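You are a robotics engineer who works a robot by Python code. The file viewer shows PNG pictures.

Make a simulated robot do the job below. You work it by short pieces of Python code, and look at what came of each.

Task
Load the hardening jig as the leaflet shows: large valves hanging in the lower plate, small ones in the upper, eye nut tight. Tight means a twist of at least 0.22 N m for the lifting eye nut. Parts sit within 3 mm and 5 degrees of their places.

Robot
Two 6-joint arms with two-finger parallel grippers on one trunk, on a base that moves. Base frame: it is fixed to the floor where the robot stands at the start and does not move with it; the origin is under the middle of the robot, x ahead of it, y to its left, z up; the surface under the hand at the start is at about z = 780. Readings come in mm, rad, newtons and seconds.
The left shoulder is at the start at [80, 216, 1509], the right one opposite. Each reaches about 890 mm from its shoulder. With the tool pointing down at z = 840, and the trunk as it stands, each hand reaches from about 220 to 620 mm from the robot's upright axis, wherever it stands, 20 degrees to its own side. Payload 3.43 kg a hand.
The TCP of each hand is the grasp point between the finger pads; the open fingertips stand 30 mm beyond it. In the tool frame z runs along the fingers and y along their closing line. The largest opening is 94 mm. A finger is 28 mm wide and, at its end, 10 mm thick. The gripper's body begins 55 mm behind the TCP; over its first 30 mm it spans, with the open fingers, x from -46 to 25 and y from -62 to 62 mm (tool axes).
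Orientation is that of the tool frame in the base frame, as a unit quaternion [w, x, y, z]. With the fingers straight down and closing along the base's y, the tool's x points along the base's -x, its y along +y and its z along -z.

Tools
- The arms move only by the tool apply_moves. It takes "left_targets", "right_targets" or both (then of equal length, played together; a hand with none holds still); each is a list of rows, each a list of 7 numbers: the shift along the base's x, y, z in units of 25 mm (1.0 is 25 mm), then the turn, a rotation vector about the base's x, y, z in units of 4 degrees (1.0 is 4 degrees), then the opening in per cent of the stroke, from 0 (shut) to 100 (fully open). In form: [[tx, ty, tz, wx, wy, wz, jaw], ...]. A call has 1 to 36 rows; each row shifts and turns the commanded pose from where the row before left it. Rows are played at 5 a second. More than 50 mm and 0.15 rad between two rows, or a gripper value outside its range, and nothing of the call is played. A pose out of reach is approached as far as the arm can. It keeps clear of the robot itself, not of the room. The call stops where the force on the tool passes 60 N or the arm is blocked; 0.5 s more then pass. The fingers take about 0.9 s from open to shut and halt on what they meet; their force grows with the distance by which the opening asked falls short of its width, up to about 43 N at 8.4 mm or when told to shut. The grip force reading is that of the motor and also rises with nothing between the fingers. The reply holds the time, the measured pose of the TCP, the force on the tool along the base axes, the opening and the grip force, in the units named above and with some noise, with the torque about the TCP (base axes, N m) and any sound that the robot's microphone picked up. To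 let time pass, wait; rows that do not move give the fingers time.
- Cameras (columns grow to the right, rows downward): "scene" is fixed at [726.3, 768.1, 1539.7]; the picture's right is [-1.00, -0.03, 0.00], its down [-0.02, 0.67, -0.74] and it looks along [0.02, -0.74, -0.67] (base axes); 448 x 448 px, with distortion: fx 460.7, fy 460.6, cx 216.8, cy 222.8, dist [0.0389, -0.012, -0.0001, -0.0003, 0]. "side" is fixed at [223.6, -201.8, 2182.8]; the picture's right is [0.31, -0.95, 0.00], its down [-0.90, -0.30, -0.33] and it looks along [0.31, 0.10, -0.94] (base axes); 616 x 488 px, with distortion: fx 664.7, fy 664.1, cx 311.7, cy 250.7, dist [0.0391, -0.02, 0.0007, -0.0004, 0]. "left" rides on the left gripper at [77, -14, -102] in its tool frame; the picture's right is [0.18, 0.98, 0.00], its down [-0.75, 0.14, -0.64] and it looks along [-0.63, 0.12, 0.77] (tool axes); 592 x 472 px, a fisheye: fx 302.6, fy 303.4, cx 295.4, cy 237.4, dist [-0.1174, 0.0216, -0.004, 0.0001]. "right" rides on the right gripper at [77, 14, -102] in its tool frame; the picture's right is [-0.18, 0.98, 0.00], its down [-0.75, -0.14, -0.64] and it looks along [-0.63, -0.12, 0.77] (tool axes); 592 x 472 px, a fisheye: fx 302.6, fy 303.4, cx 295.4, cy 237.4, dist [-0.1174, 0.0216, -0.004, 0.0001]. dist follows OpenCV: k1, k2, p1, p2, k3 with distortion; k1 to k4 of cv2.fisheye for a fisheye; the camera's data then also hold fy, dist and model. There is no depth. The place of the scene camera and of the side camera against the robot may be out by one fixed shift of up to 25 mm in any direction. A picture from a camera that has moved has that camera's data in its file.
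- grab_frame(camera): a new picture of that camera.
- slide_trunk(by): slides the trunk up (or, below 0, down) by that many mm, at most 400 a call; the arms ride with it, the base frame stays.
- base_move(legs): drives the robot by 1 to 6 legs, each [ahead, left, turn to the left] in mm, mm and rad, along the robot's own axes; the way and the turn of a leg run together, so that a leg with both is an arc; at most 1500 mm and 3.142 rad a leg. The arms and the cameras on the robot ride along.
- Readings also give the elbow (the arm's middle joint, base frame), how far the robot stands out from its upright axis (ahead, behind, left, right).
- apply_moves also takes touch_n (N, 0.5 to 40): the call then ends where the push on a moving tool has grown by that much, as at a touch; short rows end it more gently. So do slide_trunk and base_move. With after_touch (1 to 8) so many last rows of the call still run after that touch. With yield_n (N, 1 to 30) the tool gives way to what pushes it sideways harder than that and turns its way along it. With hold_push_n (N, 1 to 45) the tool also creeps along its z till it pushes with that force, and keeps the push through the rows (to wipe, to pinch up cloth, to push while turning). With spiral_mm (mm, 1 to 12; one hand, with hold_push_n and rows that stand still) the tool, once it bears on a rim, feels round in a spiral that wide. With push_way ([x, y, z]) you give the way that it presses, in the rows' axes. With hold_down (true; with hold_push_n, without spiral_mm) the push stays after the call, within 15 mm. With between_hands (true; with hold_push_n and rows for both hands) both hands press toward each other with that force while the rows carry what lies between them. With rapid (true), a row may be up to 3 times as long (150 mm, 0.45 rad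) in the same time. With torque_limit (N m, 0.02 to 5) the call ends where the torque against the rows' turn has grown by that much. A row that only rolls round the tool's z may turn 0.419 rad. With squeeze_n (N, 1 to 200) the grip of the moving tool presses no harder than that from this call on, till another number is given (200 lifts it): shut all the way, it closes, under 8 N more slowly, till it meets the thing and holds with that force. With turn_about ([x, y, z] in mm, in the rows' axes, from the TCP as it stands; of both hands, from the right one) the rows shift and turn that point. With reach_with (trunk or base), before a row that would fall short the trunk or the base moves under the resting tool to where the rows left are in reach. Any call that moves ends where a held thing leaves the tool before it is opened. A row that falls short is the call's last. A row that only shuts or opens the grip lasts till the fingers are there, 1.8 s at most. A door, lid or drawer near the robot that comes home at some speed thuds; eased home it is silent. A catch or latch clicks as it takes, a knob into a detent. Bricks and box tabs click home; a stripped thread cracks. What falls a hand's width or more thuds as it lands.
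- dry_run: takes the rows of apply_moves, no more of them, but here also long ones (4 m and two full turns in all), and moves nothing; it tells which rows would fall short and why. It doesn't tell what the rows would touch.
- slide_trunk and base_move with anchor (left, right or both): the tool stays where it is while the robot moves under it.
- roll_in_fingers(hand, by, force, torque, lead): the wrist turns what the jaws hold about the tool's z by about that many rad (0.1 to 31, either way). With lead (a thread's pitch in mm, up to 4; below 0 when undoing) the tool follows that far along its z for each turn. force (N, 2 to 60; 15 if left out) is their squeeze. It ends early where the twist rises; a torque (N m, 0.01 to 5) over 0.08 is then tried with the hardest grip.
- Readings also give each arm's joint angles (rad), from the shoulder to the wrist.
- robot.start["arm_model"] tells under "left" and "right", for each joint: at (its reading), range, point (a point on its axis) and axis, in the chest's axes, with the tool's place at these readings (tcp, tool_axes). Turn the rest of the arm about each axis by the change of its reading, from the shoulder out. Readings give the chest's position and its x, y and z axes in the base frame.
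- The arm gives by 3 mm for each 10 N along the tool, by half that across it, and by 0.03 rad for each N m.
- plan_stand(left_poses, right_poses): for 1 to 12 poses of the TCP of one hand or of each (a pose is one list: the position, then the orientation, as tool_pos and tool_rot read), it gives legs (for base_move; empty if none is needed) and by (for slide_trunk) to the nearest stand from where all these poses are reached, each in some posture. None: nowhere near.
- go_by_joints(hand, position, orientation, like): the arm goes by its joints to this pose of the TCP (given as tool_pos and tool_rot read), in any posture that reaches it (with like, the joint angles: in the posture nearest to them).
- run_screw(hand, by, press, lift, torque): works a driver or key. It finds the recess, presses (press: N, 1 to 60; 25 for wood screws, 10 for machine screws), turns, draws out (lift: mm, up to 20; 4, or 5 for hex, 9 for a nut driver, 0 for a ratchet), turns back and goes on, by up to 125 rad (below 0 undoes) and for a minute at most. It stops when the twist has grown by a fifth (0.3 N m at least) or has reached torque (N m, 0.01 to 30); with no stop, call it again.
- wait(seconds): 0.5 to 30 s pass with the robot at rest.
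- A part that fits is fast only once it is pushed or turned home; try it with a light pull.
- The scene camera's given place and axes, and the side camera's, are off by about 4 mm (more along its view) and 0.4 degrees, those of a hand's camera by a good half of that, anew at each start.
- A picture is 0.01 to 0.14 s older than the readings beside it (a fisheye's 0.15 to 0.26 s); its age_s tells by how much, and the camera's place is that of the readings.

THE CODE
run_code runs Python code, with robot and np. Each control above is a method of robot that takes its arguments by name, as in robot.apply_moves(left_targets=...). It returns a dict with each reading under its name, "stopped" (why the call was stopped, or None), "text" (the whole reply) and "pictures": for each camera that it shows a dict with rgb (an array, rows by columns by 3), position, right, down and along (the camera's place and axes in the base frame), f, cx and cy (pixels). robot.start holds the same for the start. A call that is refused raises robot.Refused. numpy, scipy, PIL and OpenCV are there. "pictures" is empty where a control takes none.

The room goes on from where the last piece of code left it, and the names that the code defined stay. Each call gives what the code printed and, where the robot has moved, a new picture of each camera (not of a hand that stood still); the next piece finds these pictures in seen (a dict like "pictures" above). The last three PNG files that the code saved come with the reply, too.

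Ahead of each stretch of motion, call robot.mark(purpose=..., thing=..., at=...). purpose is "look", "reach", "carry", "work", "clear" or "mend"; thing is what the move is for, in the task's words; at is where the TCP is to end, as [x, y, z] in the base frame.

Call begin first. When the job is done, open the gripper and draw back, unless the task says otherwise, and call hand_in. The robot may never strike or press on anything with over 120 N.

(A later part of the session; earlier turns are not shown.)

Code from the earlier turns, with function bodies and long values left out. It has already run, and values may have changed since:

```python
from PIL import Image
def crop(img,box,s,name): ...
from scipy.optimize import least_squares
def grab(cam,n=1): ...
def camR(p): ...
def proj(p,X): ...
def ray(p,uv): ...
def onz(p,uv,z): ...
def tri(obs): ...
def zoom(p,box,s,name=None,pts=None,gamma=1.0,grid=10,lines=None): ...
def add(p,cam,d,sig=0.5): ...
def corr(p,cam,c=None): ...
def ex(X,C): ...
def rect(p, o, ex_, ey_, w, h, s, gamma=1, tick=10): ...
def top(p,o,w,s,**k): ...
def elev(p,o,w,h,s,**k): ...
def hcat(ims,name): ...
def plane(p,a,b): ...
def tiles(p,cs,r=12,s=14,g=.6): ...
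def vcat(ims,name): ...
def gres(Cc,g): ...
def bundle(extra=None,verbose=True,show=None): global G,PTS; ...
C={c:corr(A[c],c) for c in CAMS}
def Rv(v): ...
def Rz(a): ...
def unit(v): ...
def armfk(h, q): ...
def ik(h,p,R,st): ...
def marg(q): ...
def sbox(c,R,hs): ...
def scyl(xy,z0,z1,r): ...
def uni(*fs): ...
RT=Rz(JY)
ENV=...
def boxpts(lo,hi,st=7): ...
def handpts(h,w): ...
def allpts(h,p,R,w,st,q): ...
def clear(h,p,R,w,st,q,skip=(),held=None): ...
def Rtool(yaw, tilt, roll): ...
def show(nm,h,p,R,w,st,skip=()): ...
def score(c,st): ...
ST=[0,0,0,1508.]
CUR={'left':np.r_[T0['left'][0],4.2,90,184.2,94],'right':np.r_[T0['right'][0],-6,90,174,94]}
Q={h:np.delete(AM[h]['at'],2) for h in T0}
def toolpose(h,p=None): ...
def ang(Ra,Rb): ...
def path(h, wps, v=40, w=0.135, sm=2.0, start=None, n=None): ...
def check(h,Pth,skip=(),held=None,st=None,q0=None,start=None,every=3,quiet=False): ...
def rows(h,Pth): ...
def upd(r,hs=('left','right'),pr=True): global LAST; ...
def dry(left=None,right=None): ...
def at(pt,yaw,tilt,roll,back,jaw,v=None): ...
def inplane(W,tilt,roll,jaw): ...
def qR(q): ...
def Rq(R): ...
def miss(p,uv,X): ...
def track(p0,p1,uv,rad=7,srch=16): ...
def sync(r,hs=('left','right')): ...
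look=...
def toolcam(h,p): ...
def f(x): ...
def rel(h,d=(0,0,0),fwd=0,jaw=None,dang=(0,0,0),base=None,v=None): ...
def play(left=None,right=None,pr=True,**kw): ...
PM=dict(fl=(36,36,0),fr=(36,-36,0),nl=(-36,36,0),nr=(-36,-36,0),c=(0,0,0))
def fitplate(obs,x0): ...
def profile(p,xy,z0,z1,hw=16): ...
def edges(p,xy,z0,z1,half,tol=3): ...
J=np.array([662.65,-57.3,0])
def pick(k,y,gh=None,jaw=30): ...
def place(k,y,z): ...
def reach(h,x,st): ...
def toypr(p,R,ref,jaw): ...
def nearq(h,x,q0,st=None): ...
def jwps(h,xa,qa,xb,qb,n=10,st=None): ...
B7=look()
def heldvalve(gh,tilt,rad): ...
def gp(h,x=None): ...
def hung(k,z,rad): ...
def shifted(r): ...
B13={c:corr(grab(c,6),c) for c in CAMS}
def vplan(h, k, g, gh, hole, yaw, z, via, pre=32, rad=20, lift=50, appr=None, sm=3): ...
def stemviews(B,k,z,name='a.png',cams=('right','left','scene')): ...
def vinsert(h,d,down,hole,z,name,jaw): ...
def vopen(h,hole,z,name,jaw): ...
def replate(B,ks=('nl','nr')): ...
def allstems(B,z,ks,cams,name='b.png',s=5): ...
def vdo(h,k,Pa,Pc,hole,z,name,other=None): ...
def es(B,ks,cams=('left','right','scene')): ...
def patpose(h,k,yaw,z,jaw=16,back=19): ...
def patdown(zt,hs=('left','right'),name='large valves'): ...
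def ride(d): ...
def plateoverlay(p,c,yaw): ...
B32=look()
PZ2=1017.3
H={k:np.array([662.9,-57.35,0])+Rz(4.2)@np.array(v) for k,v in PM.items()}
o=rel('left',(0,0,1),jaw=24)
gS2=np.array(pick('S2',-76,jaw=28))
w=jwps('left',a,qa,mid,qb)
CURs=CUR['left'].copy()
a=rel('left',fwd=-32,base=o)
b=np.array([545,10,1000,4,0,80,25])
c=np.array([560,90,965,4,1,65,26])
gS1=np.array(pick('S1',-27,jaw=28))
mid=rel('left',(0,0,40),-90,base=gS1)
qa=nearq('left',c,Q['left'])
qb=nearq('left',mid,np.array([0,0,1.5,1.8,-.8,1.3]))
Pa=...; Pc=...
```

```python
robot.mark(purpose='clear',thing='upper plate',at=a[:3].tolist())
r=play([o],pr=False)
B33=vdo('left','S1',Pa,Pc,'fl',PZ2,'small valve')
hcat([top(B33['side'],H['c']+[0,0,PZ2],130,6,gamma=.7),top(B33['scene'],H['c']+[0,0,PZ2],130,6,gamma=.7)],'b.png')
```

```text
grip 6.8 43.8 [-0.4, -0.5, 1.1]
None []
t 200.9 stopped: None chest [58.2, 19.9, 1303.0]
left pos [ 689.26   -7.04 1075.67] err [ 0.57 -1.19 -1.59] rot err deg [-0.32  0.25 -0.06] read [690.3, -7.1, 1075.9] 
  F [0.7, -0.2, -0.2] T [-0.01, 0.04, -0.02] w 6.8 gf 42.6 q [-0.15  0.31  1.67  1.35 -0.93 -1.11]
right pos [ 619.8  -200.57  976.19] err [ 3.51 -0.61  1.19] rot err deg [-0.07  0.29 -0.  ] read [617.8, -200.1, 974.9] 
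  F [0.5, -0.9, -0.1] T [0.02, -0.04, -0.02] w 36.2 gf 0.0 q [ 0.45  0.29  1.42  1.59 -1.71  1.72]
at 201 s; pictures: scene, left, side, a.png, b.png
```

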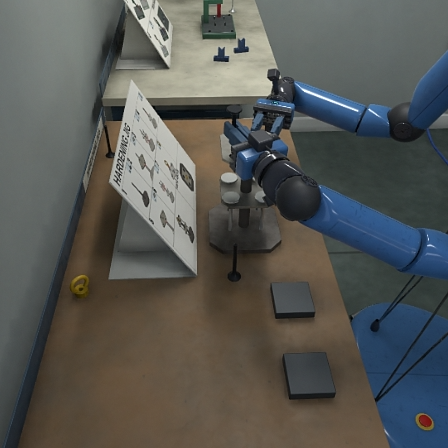

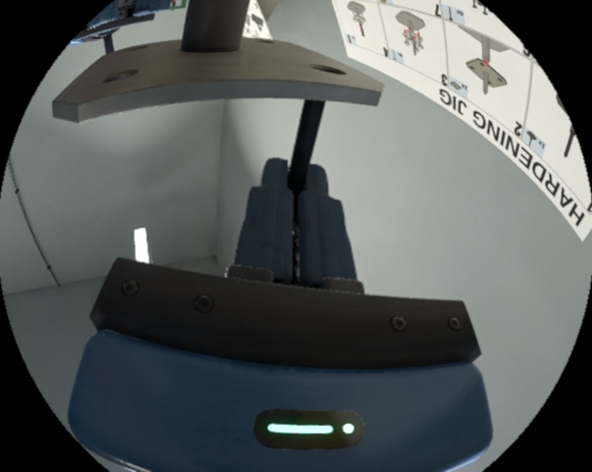

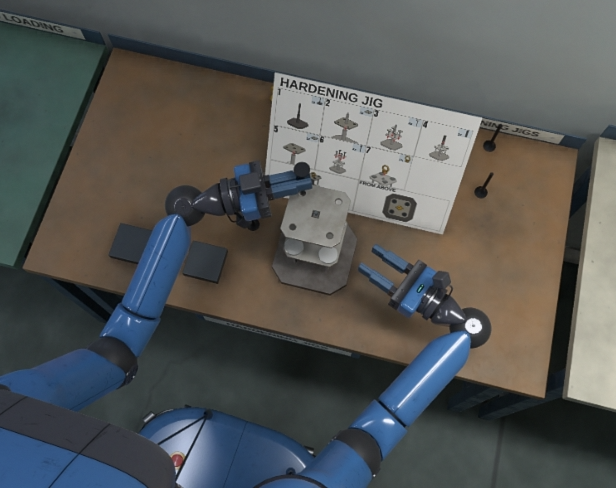

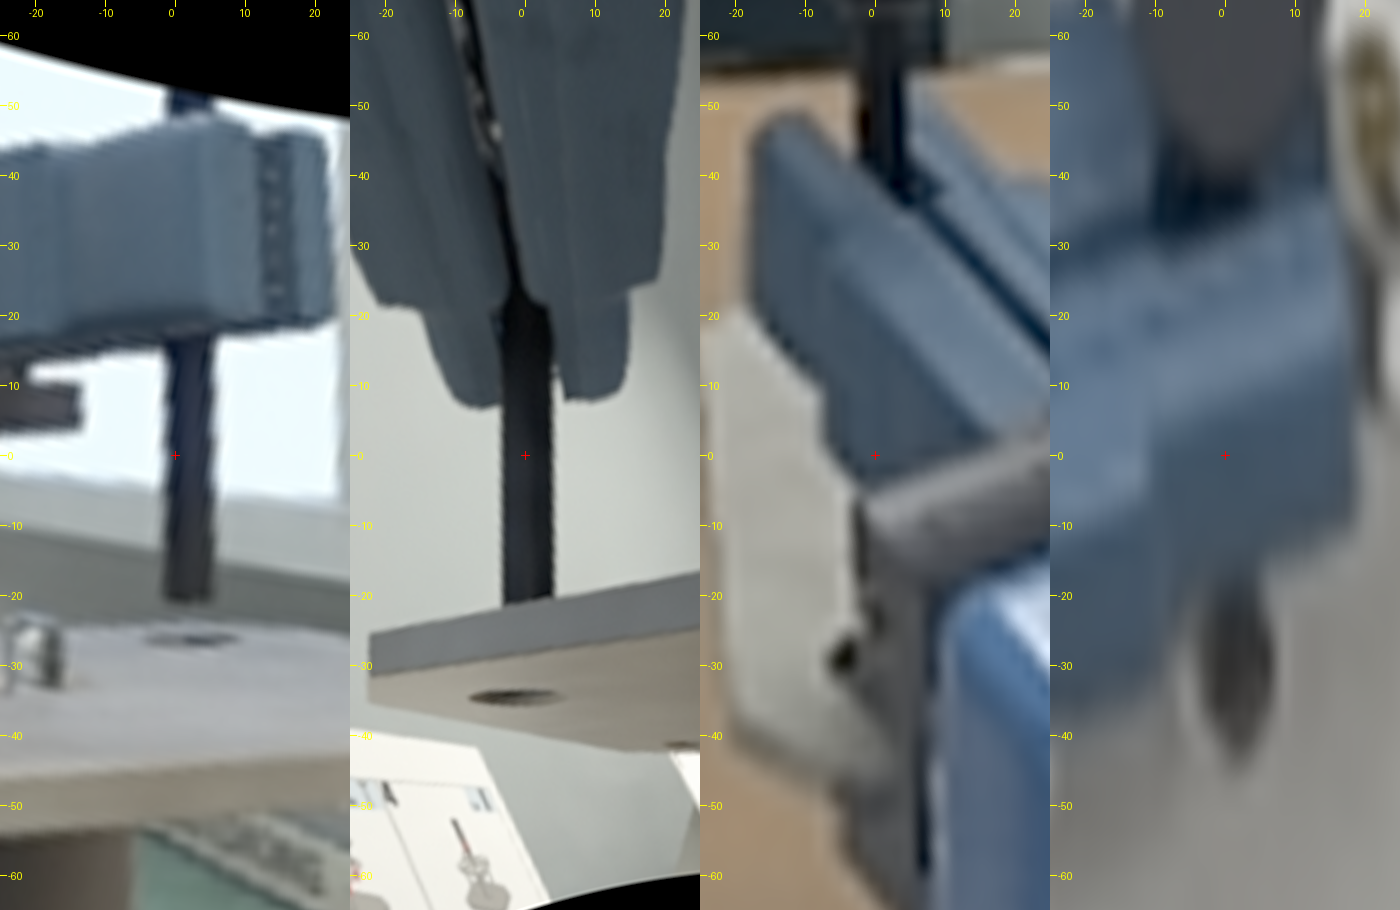

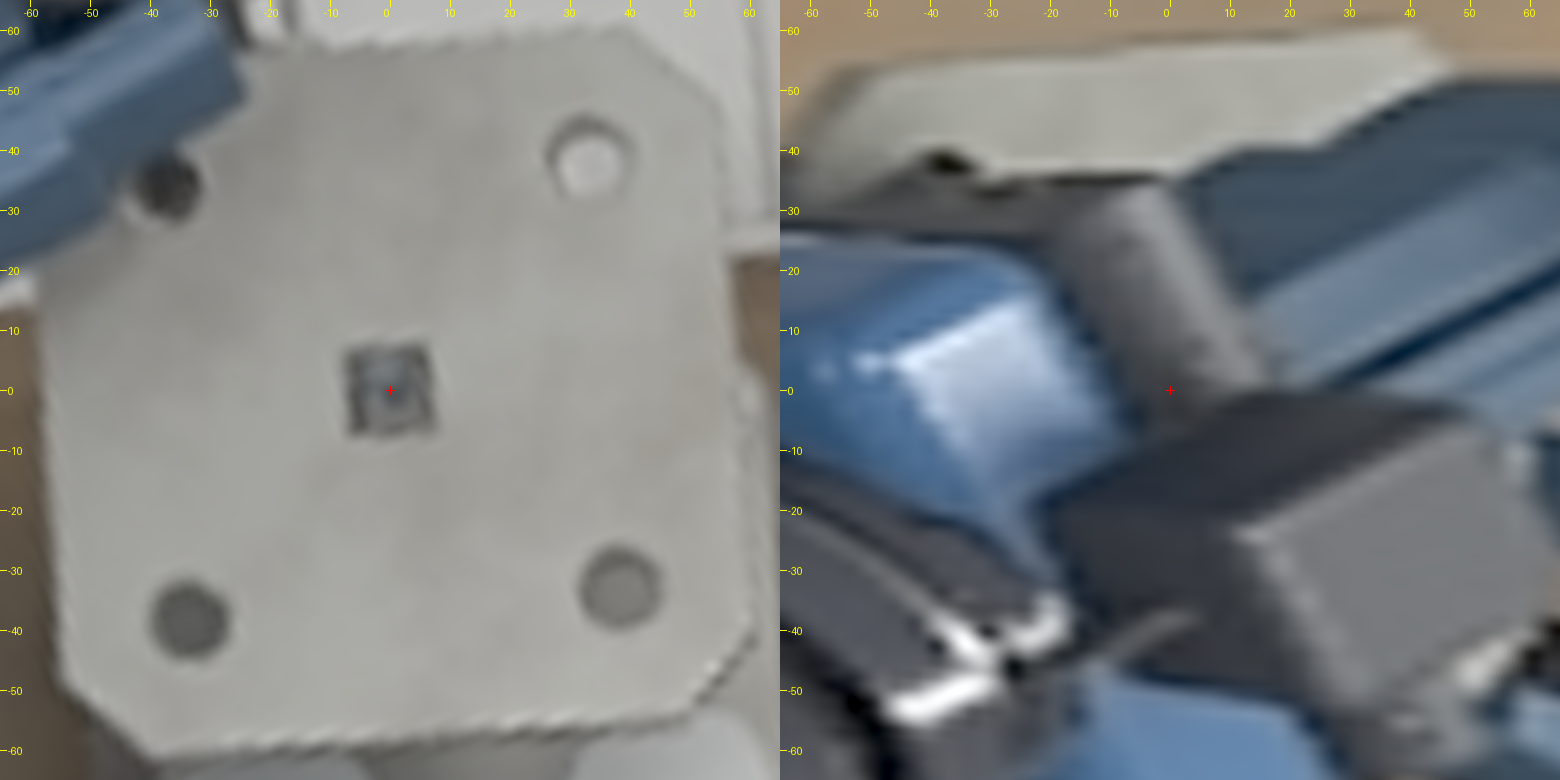

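```python
B34=vinsert('left',(1.1,.9),37,'fl',PZ2,'small valve',40)
```

```text
t 203.1 stopped: None chest [58.3, 19.9, 1303.0]
left pos [ 689.63   -4.69 1038.53] err [-0.16  0.26 -1.72] rot err deg [-0.24  0.18 -0.08] read [690.7, -5.4, 1040.4] 
  F [-0.3, 0.5, -0.7] T [0.04, 0.0, 0.0] w 6.8 gf 42.9 q [-0.14  0.29  1.58  1.43 -0.92 -1.24]
  > left joints allow a turn about the tool's z of: [1.745, -4.189]
t 203.6 stopped: None chest [58.3, 19.9, 1303.0]
left pos [ 689.52   -4.42 1038.51] err [-0.27  0.53 -1.74] rot err deg [-0.21  0.16 -0.06] read [690.6, -5.2, 1040.4] 
  F [-0.9, -0.9, -0.8] T [0.0, 0.0, -0.04] w 6.8 gf 43.0 q [-0.14  0.29  1.58  1.43 -0.92 -1.24]
at 204 s; pictures: scene, left, side, b.png
```

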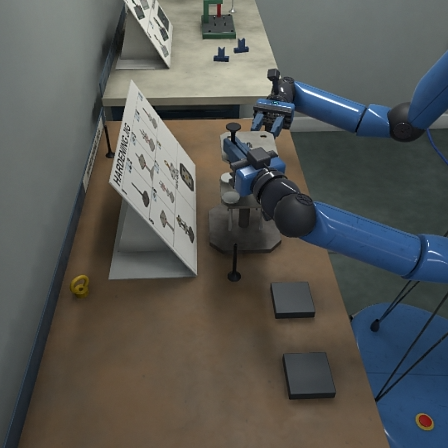

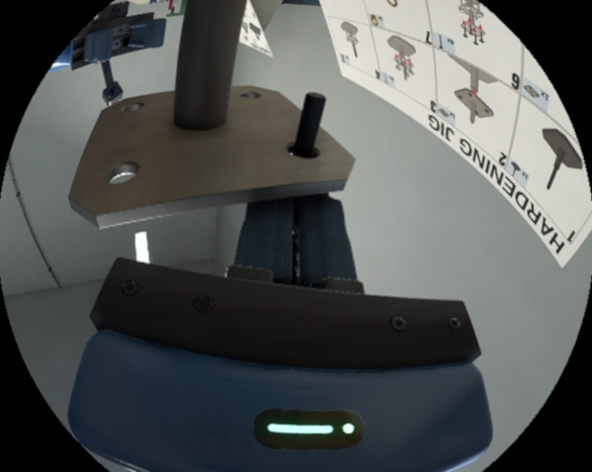

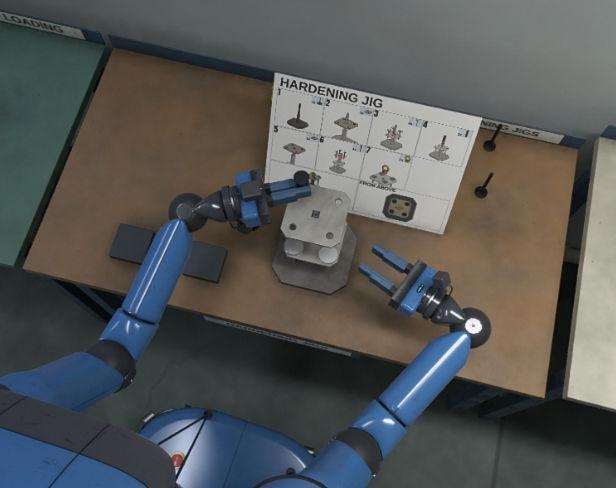

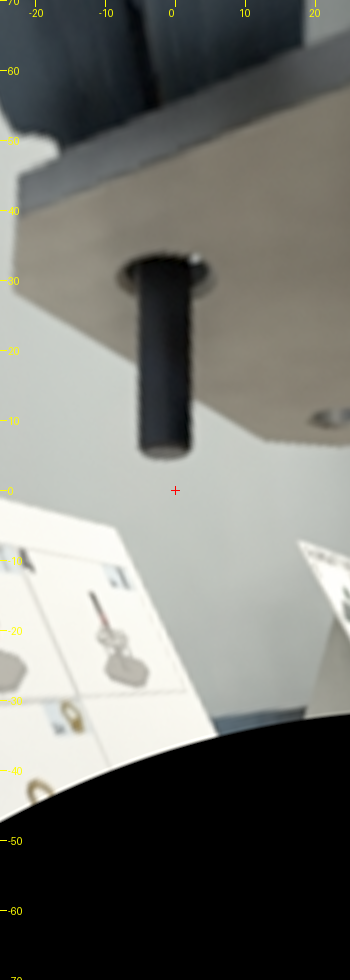

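```python
B35=vopen('left','fl',PZ2,'small valve',42)
ENV['u_fl']=hung('fl',PZ2,15)
Pa,Pc=vplan('left','S2',gS2,48,'nl',-62,PZ2+1.5,[[665,120,990,-74,2,40,0]],appr=[rel('left',(0,0,14),-60,v=25),[668,140,975,-72,1,60,30],rel('left',(0,0,60),-52,dang=(0,0,8),base=gS2)],rad=15)
dry(Pa); dry(np.r_[Pa[1::2],Pc[::2]])
```

```text
[]
t 205.6 stopped: None chest [58.2, 19.9, 1303.0]
left pos [ 689.74   -4.52 1038.19] err [-0.04  0.43 -2.07] rot err deg [-0.2   0.17 -0.06] read [690.9, -5.3, 1040.0] 
  F [0.1, -0.8, 0.8] T [-0.01, 0.0, 0.03] w 41.5 gf 0.0 q [-0.14  0.29  1.58  1.43 -0.92 -1.24]
right pos [ 619.7  -200.57  976.19] err [ 3.41 -0.61  1.19] rot err deg [-0.07  0.29 -0.  ] read [617.8, -200.1, 974.9] 
  F [0.2, -0.1, 0.6] T [0.0, -0.01, 0.0] w 36.2 gf 0.0 q [ 0.45  0.29  1.42  1.59 -1.71  1.72]
left 32 rows; joint margin 0.41 max dq 0.18 closest [(5, 'u_fl', 'fing', 0), (7, 'A', 'fing', 0), (7, 'table', 'box', 31), (10, 'S2', 'fing', 29), (12, 'rA', 'body', 30)]
0 [682 113 862 -76   4   1   0] [ 0.15  0.5   0.78  1.53 -1.46  1.27]
6 [665 118 983 -74   2  39   0] [ 0.16  0.34  1.39  1.52 -1.46  1.05]
12 [ 643   88 1023  -70    0   85    0] [ 0.1   0.24  1.64  1.49 -1.33  0.42]
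18 [ 621   56 1056  -66   -2  130    0] [ 0.01  0.16  1.83  1.43 -1.19 -0.25]
24 [ 603   20 1084  -62   -4  173    0] [-0.1   0.11  1.97  1.33 -1.04 -0.88]
28 [ 617  -11 1077  -62   -4  180    0] [-0.17  0.15  1.9   1.3  -0.96 -1.03]
left 29 rows; joint margin 0.54 max dq 0.33 closest [(8, 'A', 'held', 28), (21, 'table', 'held', 0), (27, 'rA', 'box', 0), (30, 'rB', 'ball', 0), (38, 'post', 'held', 28)]
down [(7, 'A', 'fing'), (25, 'u_fl', 'fing'), (26, 'post', 'fing'), (71, 'B', 'cam'), (76, 'v_nl', 'cam')]
every row is in reach
every row is in reach
at 206 s; pictures: scene, left, side, a.png
```

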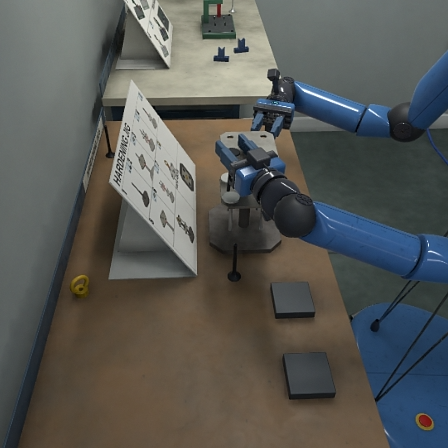

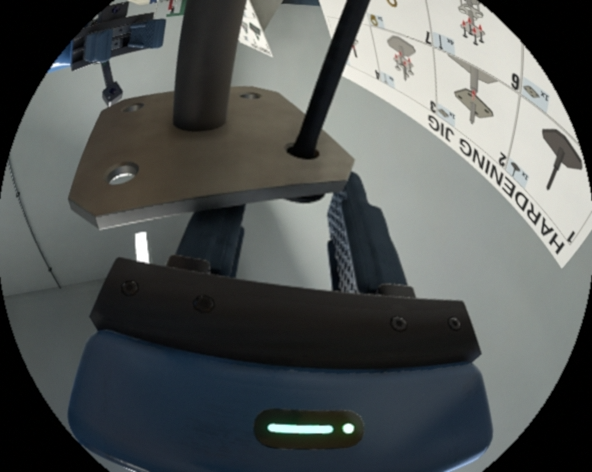

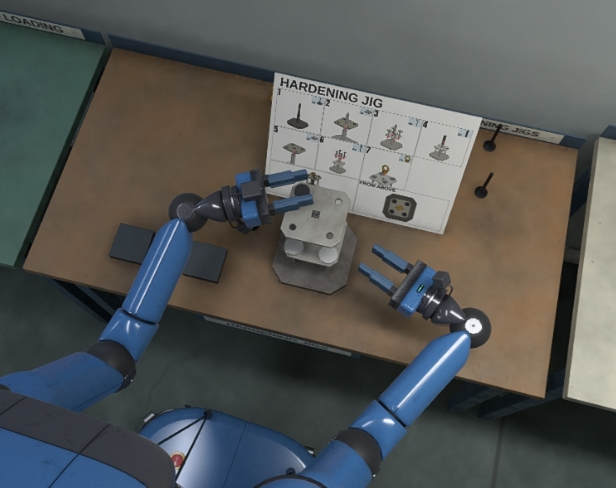

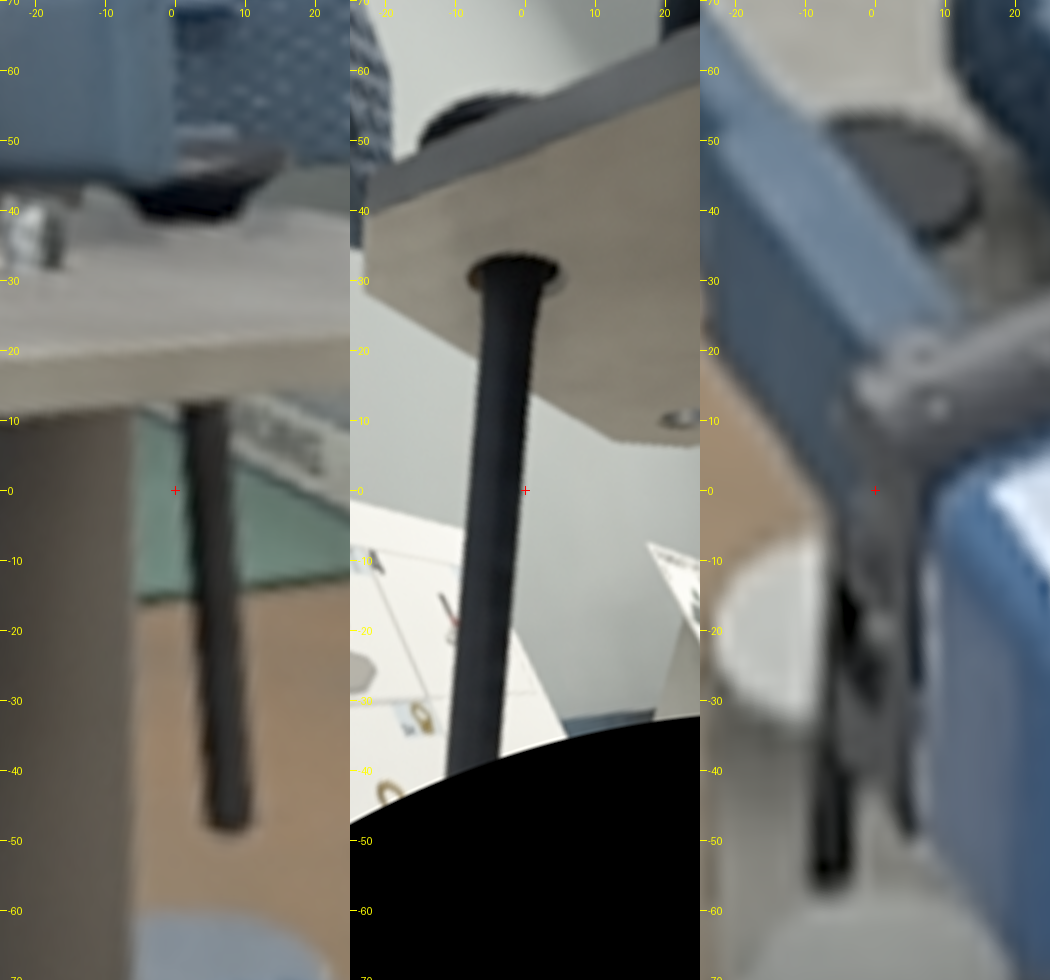

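```python
B36=vdo('left','S2',Pa,Pc,'nl',PZ2,'small valve')
es(B36,('nl',))
```

```text
grip 6.9 43.5 [-0.7, -0.5, 1.3]
None []
t 220.2 stopped: None chest [58.3, 19.9, 1303.0]
left pos [ 617.68  -12.   1076.57] err [ 0.34 -1.13 -0.18] rot err deg [-0.06  0.41 -0.23] read [618.6, -11.9, 1077.4] 
  F [0.9, 0.4, -0.6] T [0.01, 0.01, -0.03] w 6.9 gf 43.2 q [-0.17  0.15  1.9   1.3  -0.96 -1.02]
right pos [ 619.79 -200.56  976.19] err [ 3.5  -0.61  1.19] rot err deg [-0.07  0.29 -0.  ] read [617.8, -199.6, 975.0] 
  F [-0.6, -0.7, 0.2] T [-0.01, 0.02, -0.02] w 36.2 gf 0.1 q [ 0.45  0.29  1.42  1.59 -1.71  1.72]
nl [array([-0.83, -0.56]), array([ 1.  , -0.08]), array([-0.99,  0.11])]
at 220 s; pictures: scene, left, side, a.png
```

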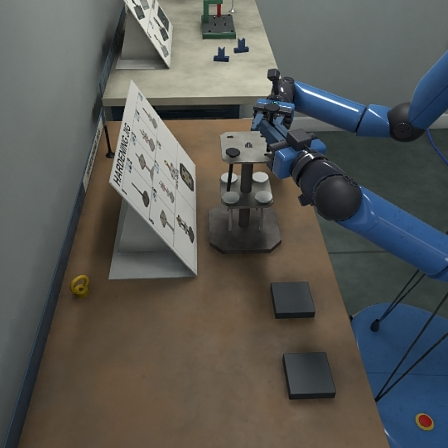

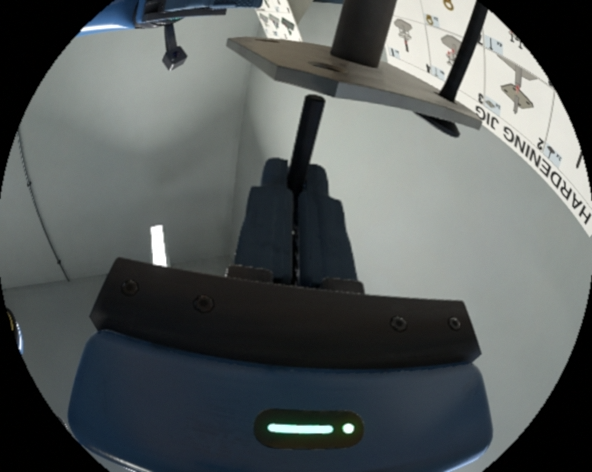

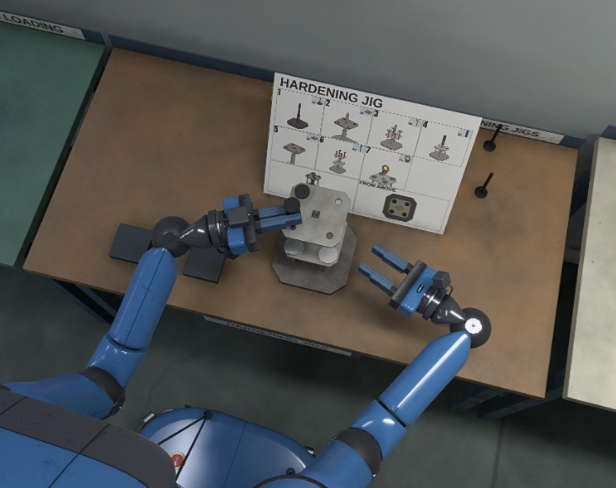

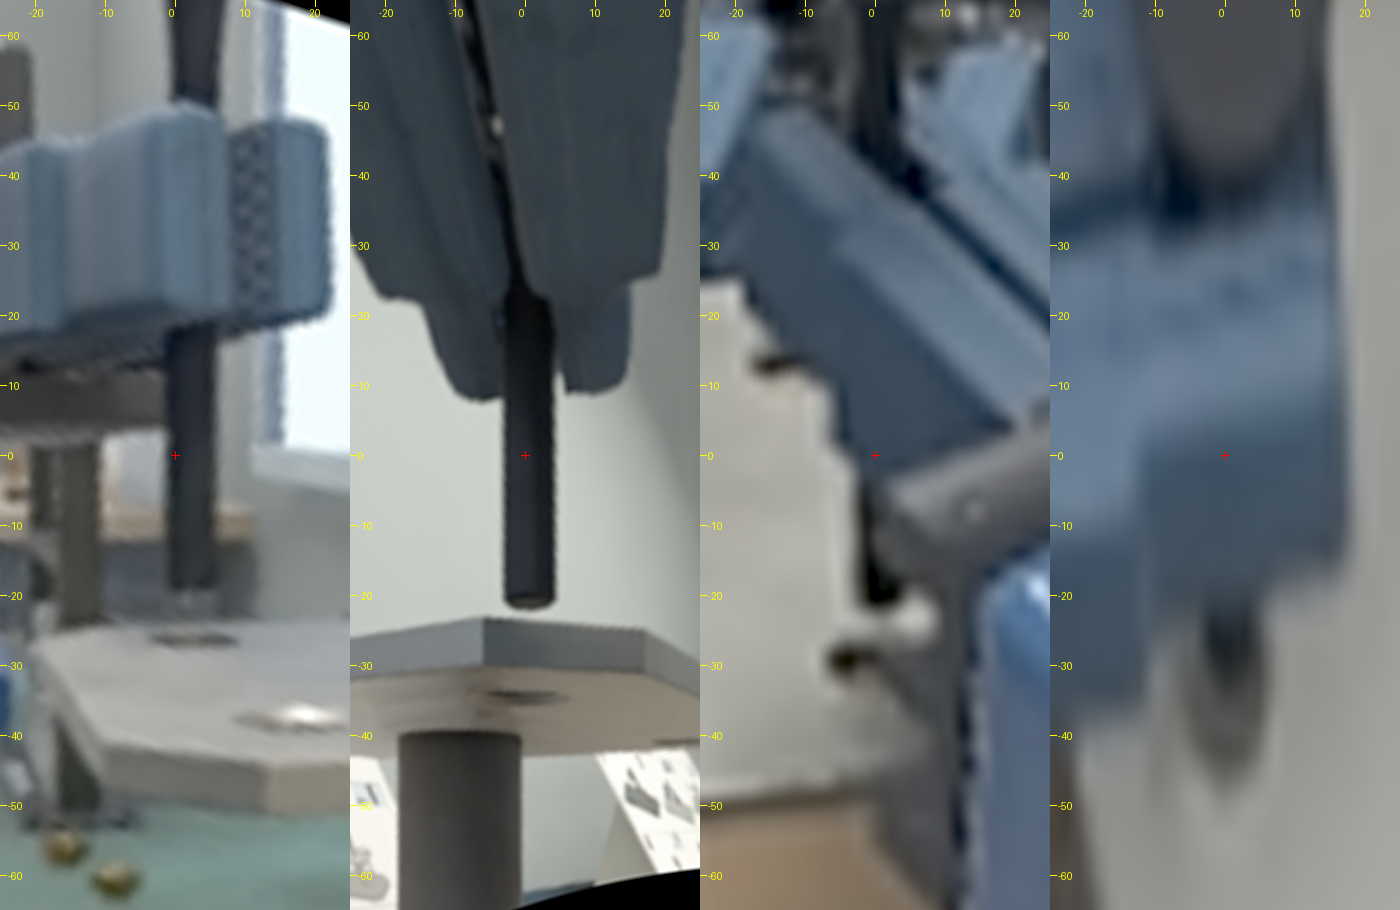

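```python
B37=vinsert('left',(.7,.75),38,'nl',PZ2,'small valve',40)
```

```text
t 222.4 stopped: None chest [58.3, 19.9, 1303.0]
left pos [ 618.91   -9.37 1039.53] err [0.88 0.75 0.78] rot err deg [-0.06  0.35 -0.29] read [620.2, -9.9, 1039.2] 
  F [0.0, -0.2, -0.7] T [-0.01, -0.01, 0.01] w 6.9 gf 43.3 q [-0.17  0.12  1.81  1.38 -0.94 -1.16]
  > left joints allow a turn about the tool's z of: [1.745, -4.189]
t 222.9 stopped: None chest [58.3, 19.9, 1303.0]
left pos [ 618.95   -9.38 1039.8 ] err [0.91 0.74 1.04] rot err deg [-0.05  0.37 -0.29] read [620.2, -9.9, 1039.4] 
  F [0.1, 0.9, 0.6] T [0.0, 0.0, -0.01] w 6.9 gf 43.5 q [-0.17  0.12  1.81  1.38 -0.94 -1.16]
at 223 s; pictures: scene, left, side, b.png
```

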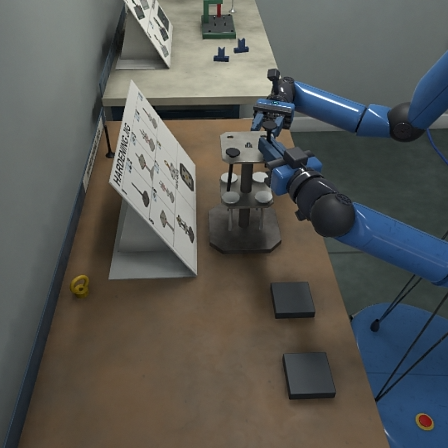

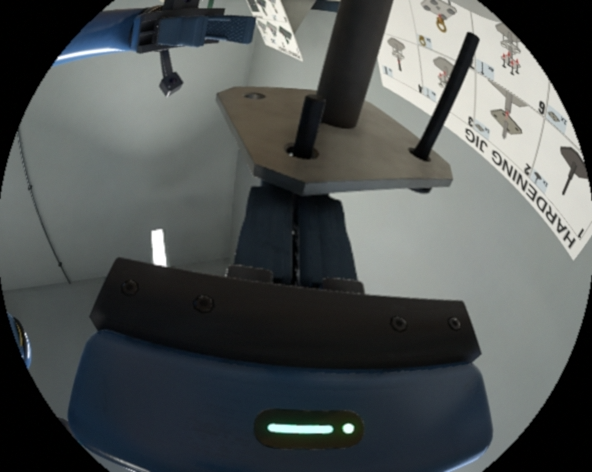

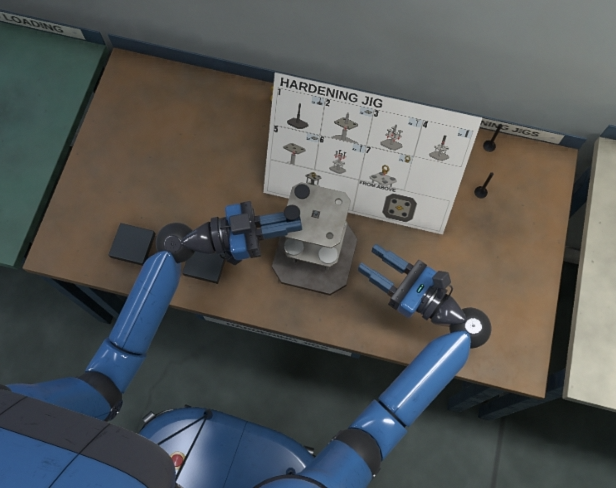

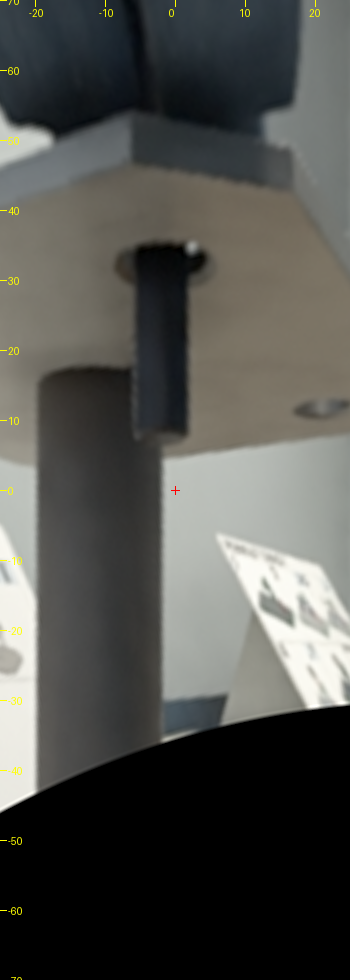

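```python
B38=vopen('left','nl',PZ2,'small valve',42)
ENV['u_nl']=hung('nl',PZ2,15)
def yellow(p):
    I=p['rgbf']; return np.clip(((I[...,0]+I[...,1])/2-I[...,2])/((I[...,0]+I[...,1])/2+5)-.42,0,.3)/.3
def nutsd(p,uv,x):
    # signed distance (mm) of rays from the nut's outline; x: cx,cy,z0,phi,R,r,zc,rc,hc
    d=ray(p,uv); o=p['position']; t=np.linspace(0,2*np.pi,72,endpoint=False); u=Rz(x[3])[:,0]
    Pp=np.array([x[0],x[1],x[2]+x[6]])+x[4]*(np.cos(t)[:,None]*u+np.sin(t)[:,None]*[0,0,1])-o
    s1=np.sqrt(np.maximum((Pp**2).sum(1)[None]-(d@Pp.T)**2,0)).min(1)-x[5]
    c=np.array([x[0],x[1],x[2]+x[8]/2]); tt=(d@(c-o))[:,None]+np.linspace(-18,18,49)[None]
    X=(o+d[:,None]*tt[...,None]).reshape(-1,3); s2=scyl(x[:2],x[2],x[2]+x[8],x[7])(X).reshape(len(d),-1).min(1)
    return np.minimum(s1,s2)
def fitnut(ps,x0,free=None,name='b.png'):
    x0=np.array(x0,float); free=list(range(9)) if free is None else free; D=[]
    for p in ps:
        c=proj(p,x0[:3]+[0,0,26])[0]; dist=np.linalg.norm(p['position']-x0[:3]); n=int(42*p['f']/dist); st=max(1,n//22)
        uu,vv=np.meshgrid(np.arange(int(c[0])-n,int(c[0])+n+1,st),np.arange(max(0,int(c[1])-n),int(c[1])+n+1,st)); D.append((p,np.c_[uu.ravel(),vv.ravel()],yellow(p)[vv,uu],dist/p['f']))
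    def full(y): x=x0.copy(); x[free]=y; return x
    mod=lambda x,p,uv,s:1/(1+np.exp(np.clip(nutsd(p,uv,x)/(.45*s),-30,30)))
    s=least_squares(lambda y:np.concatenate([mod(full(y),p,uv,s)-m.ravel() for p,uv,m,s in D]),x0[free],diff_step=None,x_scale=1)
    x=full(s.x); hcat([Image.fromarray((255*np.stack([m,mod(x,p,uv,s).reshape(m.shape),0*m],-1)).astype(np.uint8)).resize((400,400),Image.NEAREST) for p,uv,m,s in D],name); return x
NX=fitnut([B13['left'],C['scene'],B7['left']],[1008,154,780,45,17.5,4.5,31,12.5,14]); print(NX)
```

```text
[]
t 224.7 stopped: None chest [58.2, 19.9, 1303.0]
left pos [ 619.45  -10.85 1039.87] err [ 1.42 -0.73  1.11] rot err deg [-0.11  0.29 -0.35] read [618.6, -10.8, 1039.6] 
  F [0.0, 0.4, -0.2] T [-0.01, 0.0, 0.03] w 41.6 gf 0.0 q [-0.17  0.12  1.81  1.38 -0.94 -1.16]
right pos [ 619.71 -200.56  976.19] err [ 3.41 -0.61  1.19] rot err deg [-0.07  0.28 -0.  ] read [617.8, -199.6, 975.0] 
  F [0.2, -0.1, -0.2] T [0.04, -0.01, 0.0] w 36.2 gf 0.1 q [ 0.45  0.29  1.42  1.59 -1.71  1.72]
[1006.89  154.37  780.75   43.73   17.4     3.29   28.75   13.44   15.35]
at 225 s; pictures: scene, left, side, a.png, b.png
```

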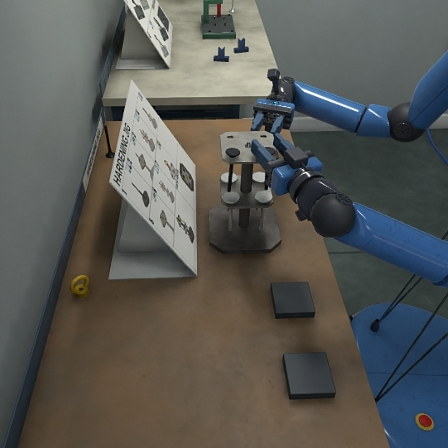

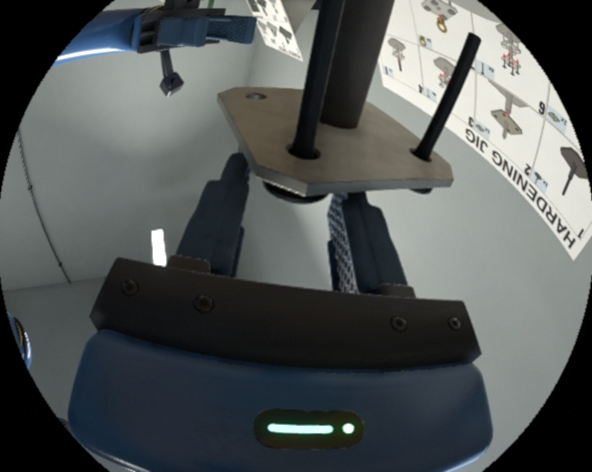

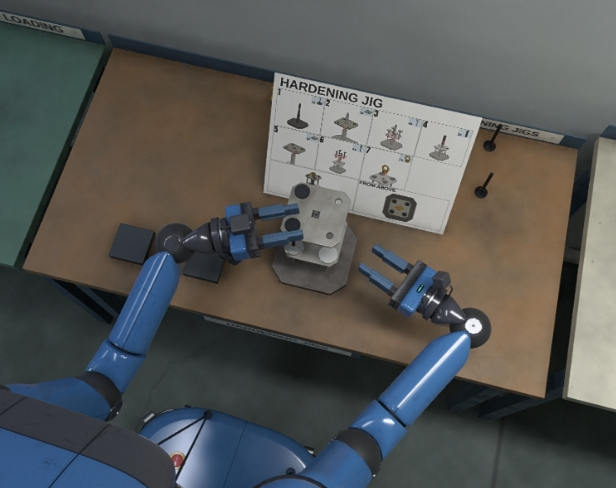

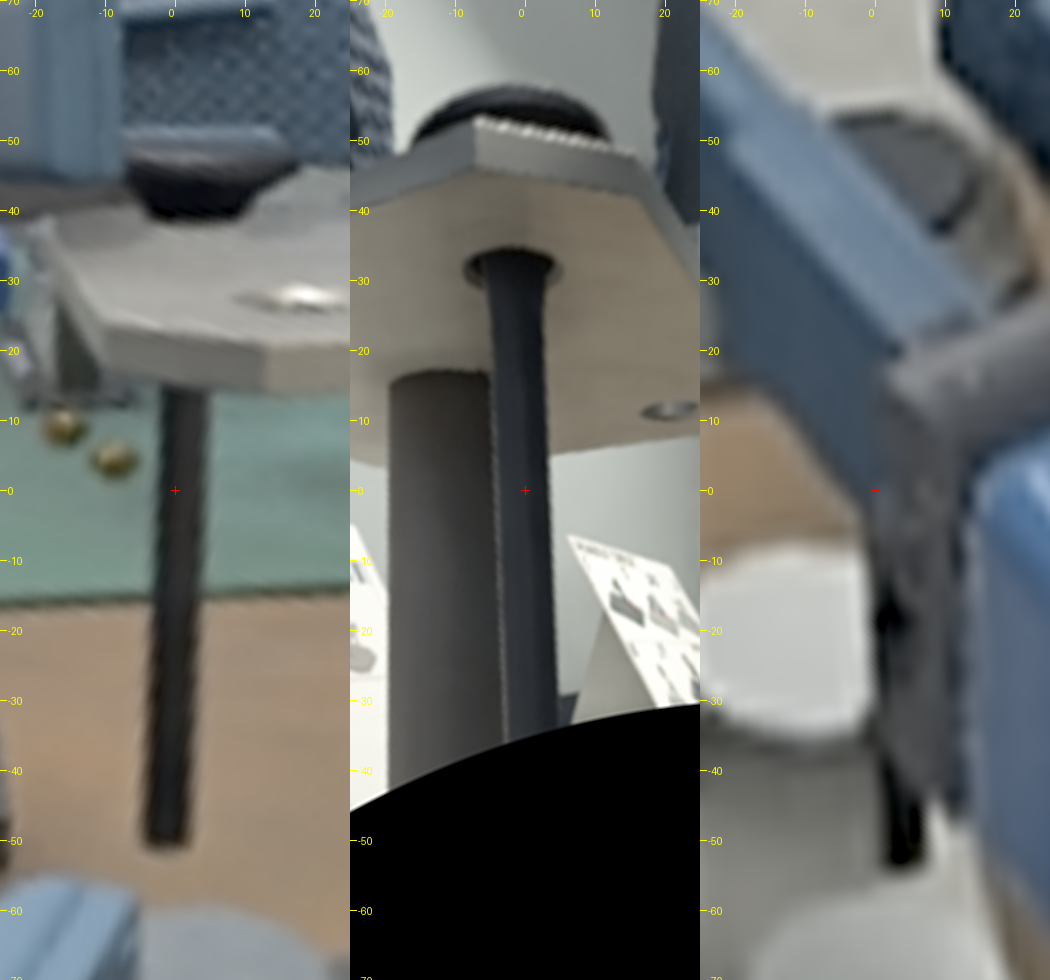

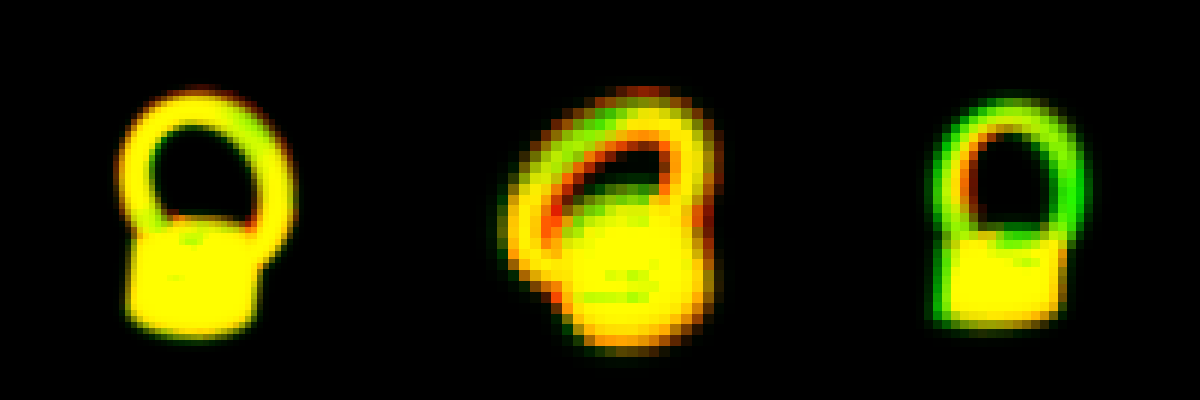

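```python
NUT=np.array([1007.2,154.3,780]); ENV['nut']=uni(scyl(NUT,780,795,13.5),sbox(NUT+[0,0,30],Rz(44),(22,4.5,22)))
def down(p,camdir,jaw): return np.array([*p,0,90,-camdir,jaw],float)   # camdir: heading of the tool's +x
print(Rtool(0,90,-44).round(2))
jb4=[('S3','right',pick('S3',18),('S3',)),('S4','right',pick('S4',14),('S3','S4')),('fr','right',place('fr',68,1040),('A',)),('nr','right',place('nr',75,1040),('A',)),('nrup','right',rel('right',(0,0,52),-40,base=place('nr',75,1040)),('A',)),
 ('fl','left',patpose('left','fl',-70,1042),('u_fl',)),('nl','left',patpose('left','nl',-80,1042),('u_nl',)),('lwait','left',patpose('left','nl',-85,1060,back=85),('u_nl',)),('nut','left',down(NUT+[0,0,47.5],44,30),('nut',)),('nutup','left',down(NUT+[0,10,100],44,30),('nut',))]
for st in [(290,-30,0,1260),(295,-10,0,1250),(280,-30,0,1240)]:
    print(st)
    for nm,h,x,sk in jb4:
        x=np.array(x); R=Rtool(*x[3:6]); qs=[q for q in ik(h,x[:3],R,st) if marg(q)>0 and q[4]<0]
        if not qs: print(nm,'none'); continue
        print(' ',nm,qs[0],armfk(h,qs[0])['E'].round(),clear(h,x[:3],R,x[6],st,qs[0],sk)[:3],reach(h,x,st)[7:130] if st[0]==290 else '')
```

```text
[[ 0.72  0.69  0.  ]
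 [ 0.69 -0.72  0.  ]
 [ 0.    0.   -1.  ]]
(290, -30, 0, 1260)
  S3 [ 0.51  0.14  1.35  1.55 -0.82  1.52] [ 155. -258. -354.] [(7, 'table', 'box'), (32, 'leaf', 'body'), (95, 'S4', 'fing')] 
  S4 [ 0.35  0.47  0.86  1.79 -0.61  1.25] [ 265. -284. -306.] [(7, 'table', 'box'), (19, 'lip', 'fing'), (35, 'leaf', 'body')] 
  fr [ 0.19 -0.21  2.3   1.54 -1.37 -1.05] [  41. -208. -362.] [(12, 'post', 'fing'), (34, 'u_fl', 'fing'), (51, 'u_nl', 'fing')]  joint 6 at its end (1 is at the shoulder); short by 151.0 mm and 1.99 rad; another posture of the arm reaches the last pos
  nr [ 0.3  -0.34  2.4   1.65 -1.57 -1.07] [  -1. -191. -354.] [(24, 'post', 'fing'), (37, 'u_nl', 'fing'), (62, 'u_fl', 'fing')] 
  nrup [ 0.48 -0.24  2.5   1.77 -1.69 -0.86] [  35. -192. -361.] [(83, 'post', 'fing'), (91, 'u_nl', 'fing'), (112, 'u_fl', 'fing')] 
  fl [ 0.02 -0.2   2.35  1.39 -1.3  -0.96] [  44.  215. -362.] [(10, 'A', 'fing'), (25, 'post', 'fing'), (32, 'u_nl', 'fing')] 
  nl [ 0.05 -0.3   2.44  1.5  -1.47 -1.  ] [   8.  212. -357.] [(10, 'A', 'fing'), (26, 'post', 'fing'), (39, 'u_fl', 'fing')] 
  lwait [ 0.33 -0.19  2.41  1.72 -1.77 -0.91] [  49.  205. -363.] [(43, 'A', 'fing'), (65, 'u_fl', 'fing'), (80, 'table', 'fore')] 
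  nut [-0.05  1.    0.49  0.   -1.49 -2.32] [ 404.  200. -165.] [(1, 'leaf', 'fore'), (13, 'lip', 'fing'), (18, 'table', 'fing')] 
  nutup [-0.03  0.96  0.73  0.   -1.69 -2.34] [ 398.  205. -177.] [(18, 'leaf', 'fore'), (26, 'lip', 'fing'), (70, 'table', 'fing')] 
(295, -10, 0, 1250)
  S3 [ 0.56  0.15  1.37  1.52 -0.87  1.56] [ 156. -264. -353.] [(7, 'table', 'box'), (32, 'leaf', 'body'), (95, 'S4', 'fing')] 
  S4 [ 0.39  0.47  0.9   1.73 -0.64  1.32] [ 261. -291. -306.] [(7, 'table', 'box'), (19, 'lip', 'fing'), (35, 'leaf', 'body')] 
  fr [ 0.27 -0.2   2.33  1.57 -1.44 -1.02] [  46. -206. -362.] [(12, 'post', 'fing'), (34, 'u_fl', 'fing'), (51, 'u_nl', 'fing')] 
  nr [ 0.39 -0.32  2.42  1.7  -1.65 -1.03] [   8. -186. -356.] [(24, 'post', 'fing'), (37, 'u_nl', 'fing'), (62, 'u_fl', 'fing')] 
  nrup [ 0.57 -0.2   2.51  1.83 -1.75 -0.8 ] [  49. -196. -362.] [(83, 'post', 'fing'), (91, 'u_nl', 'fing'), (95, 'table', 'fore')] 
  fl [-0.06 -0.2   2.39  1.33 -1.24 -0.91] [  45.  218. -362.] [(10, 'A', 'fing'), (25, 'post', 'fing'), (32, 'u_nl', 'fing')] 
  nl [-0.04 -0.3   2.47  1.45 -1.39 -0.96] [   8.  219. -357.] [(10, 'A', 'fing'), (26, 'post', 'fing'), (39, 'u_fl', 'fing')] 
  lwait [ 0.26 -0.2   2.46  1.68 -1.7  -0.88] [  44.  206. -362.] [(43, 'A', 'fing'), (65, 'u_fl', 'fing'), (72, 'table', 'fore')] 
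  nut [-0.08  0.96  0.61  0.   -1.57 -2.29] [ 396.  190. -179.] [(5, 'leaf', 'fore'), (13, 'lip', 'fing'), (18, 'table', 'fing')] 
  nutup [-0.07  0.94  0.8   0.   -1.74 -2.31] [ 394.  195. -183.] [(19, 'leaf', 'fore'), (26, 'lip', 'fing'), (70, 'table', 'fing')] 
(280, -30, 0, 1240)
  S3 [ 0.5   0.15  1.39  1.5  -0.81  1.6 ] [ 160. -260. -352.] [(7, 'table', 'box'), (32, 'leaf', 'body'), (95, 'S4', 'fing')] 
  S4 [ 0.34  0.48  0.91  1.71 -0.59  1.35] [ 269. -284. -303.] [(7, 'table', 'box'), (19, 'lip', 'fing'), (35, 'leaf', 'body')] 
  fr [ 0.18 -0.15  2.32  1.52 -1.37 -0.97] [  61. -212. -364.] [(12, 'post', 'fing'), (34, 'u_fl', 'fing'), (51, 'u_nl', 'fing')] 
  nr [ 0.28 -0.28  2.43  1.64 -1.55 -0.99] [  18. -198. -358.] [(24, 'post', 'fing'), (37, 'u_nl', 'fing'), (62, 'u_fl', 'fing')] 
  nrup [ 0.46 -0.17  2.52  1.76 -1.66 -0.78] [  57. -204. -363.] [(83, 'post', 'fing'), (91, 'u_nl', 'fing'), (93, 'table', 'fore')] 
  fl [ 0.02 -0.14  2.37  1.37 -1.32 -0.88] [  66.  215. -364.] [(10, 'A', 'fing'), (25, 'post', 'fing'), (32, 'u_nl', 'fing')] 
  nl [ 0.05 -0.24  2.46  1.49 -1.47 -0.92] [  31.  213. -361.] [(10, 'A', 'fing'), (26, 'post', 'fing'), (39, 'u_fl', 'fing')] 
  lwait [ 0.32 -0.13  2.43  1.73 -1.74 -0.83] [  71.  213. -364.] [(43, 'A', 'fing'), (57, 'table', 'fore'), (65, 'u_fl', 'fing')] 
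  nut [-0.05  1.07  0.41  0.   -1.48 -2.33] [ 415.  199. -142.] [(1, 'leaf', 'fore'), (13, 'lip', 'fing'), (18, 'table', 'fing')] 
  nutup [-0.03  1.02  0.68  0.   -1.7  -2.34] [ 408.  205. -158.] [(18, 'leaf', 'fore'), (26, 'lip', 'fing'), (70, 'table', 'fing')]
at 225 s; pictures: scene, side
```

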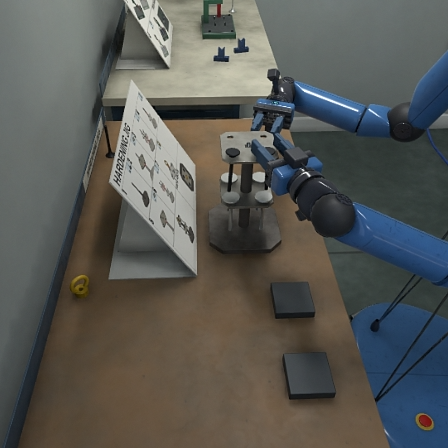

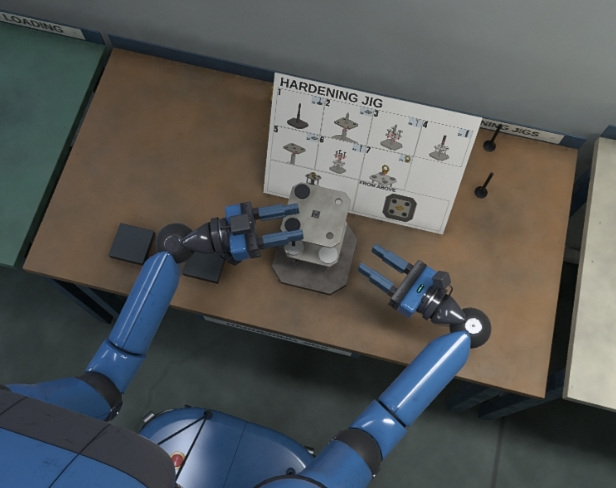

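```python
p=B38['right']; ft=np.array([225.6+58,112+20,277]); L=[]
for d in [(-.22,.01,1),(-.2,-.13,1)]:
    L.append([tuple(u) for u in proj(p,ft+np.linspace(0,900,30)[:,None]*d)])
pts=np.r_[proj(p,ft+np.linspace(0,900,60)[:,None]*(-.13,-.06,1)),proj(p,ft+np.linspace(0,900,60)[:,None]*(-.36,-.11,1))]
hcat([zoom(p,(0,160,150,420),4,gamma=.6,lines=L,pts=pts),zoom(p,(0,160,150,420),4,gamma=.6)],'a.png')
```

```text
at 225 s; pictures: a.png
```

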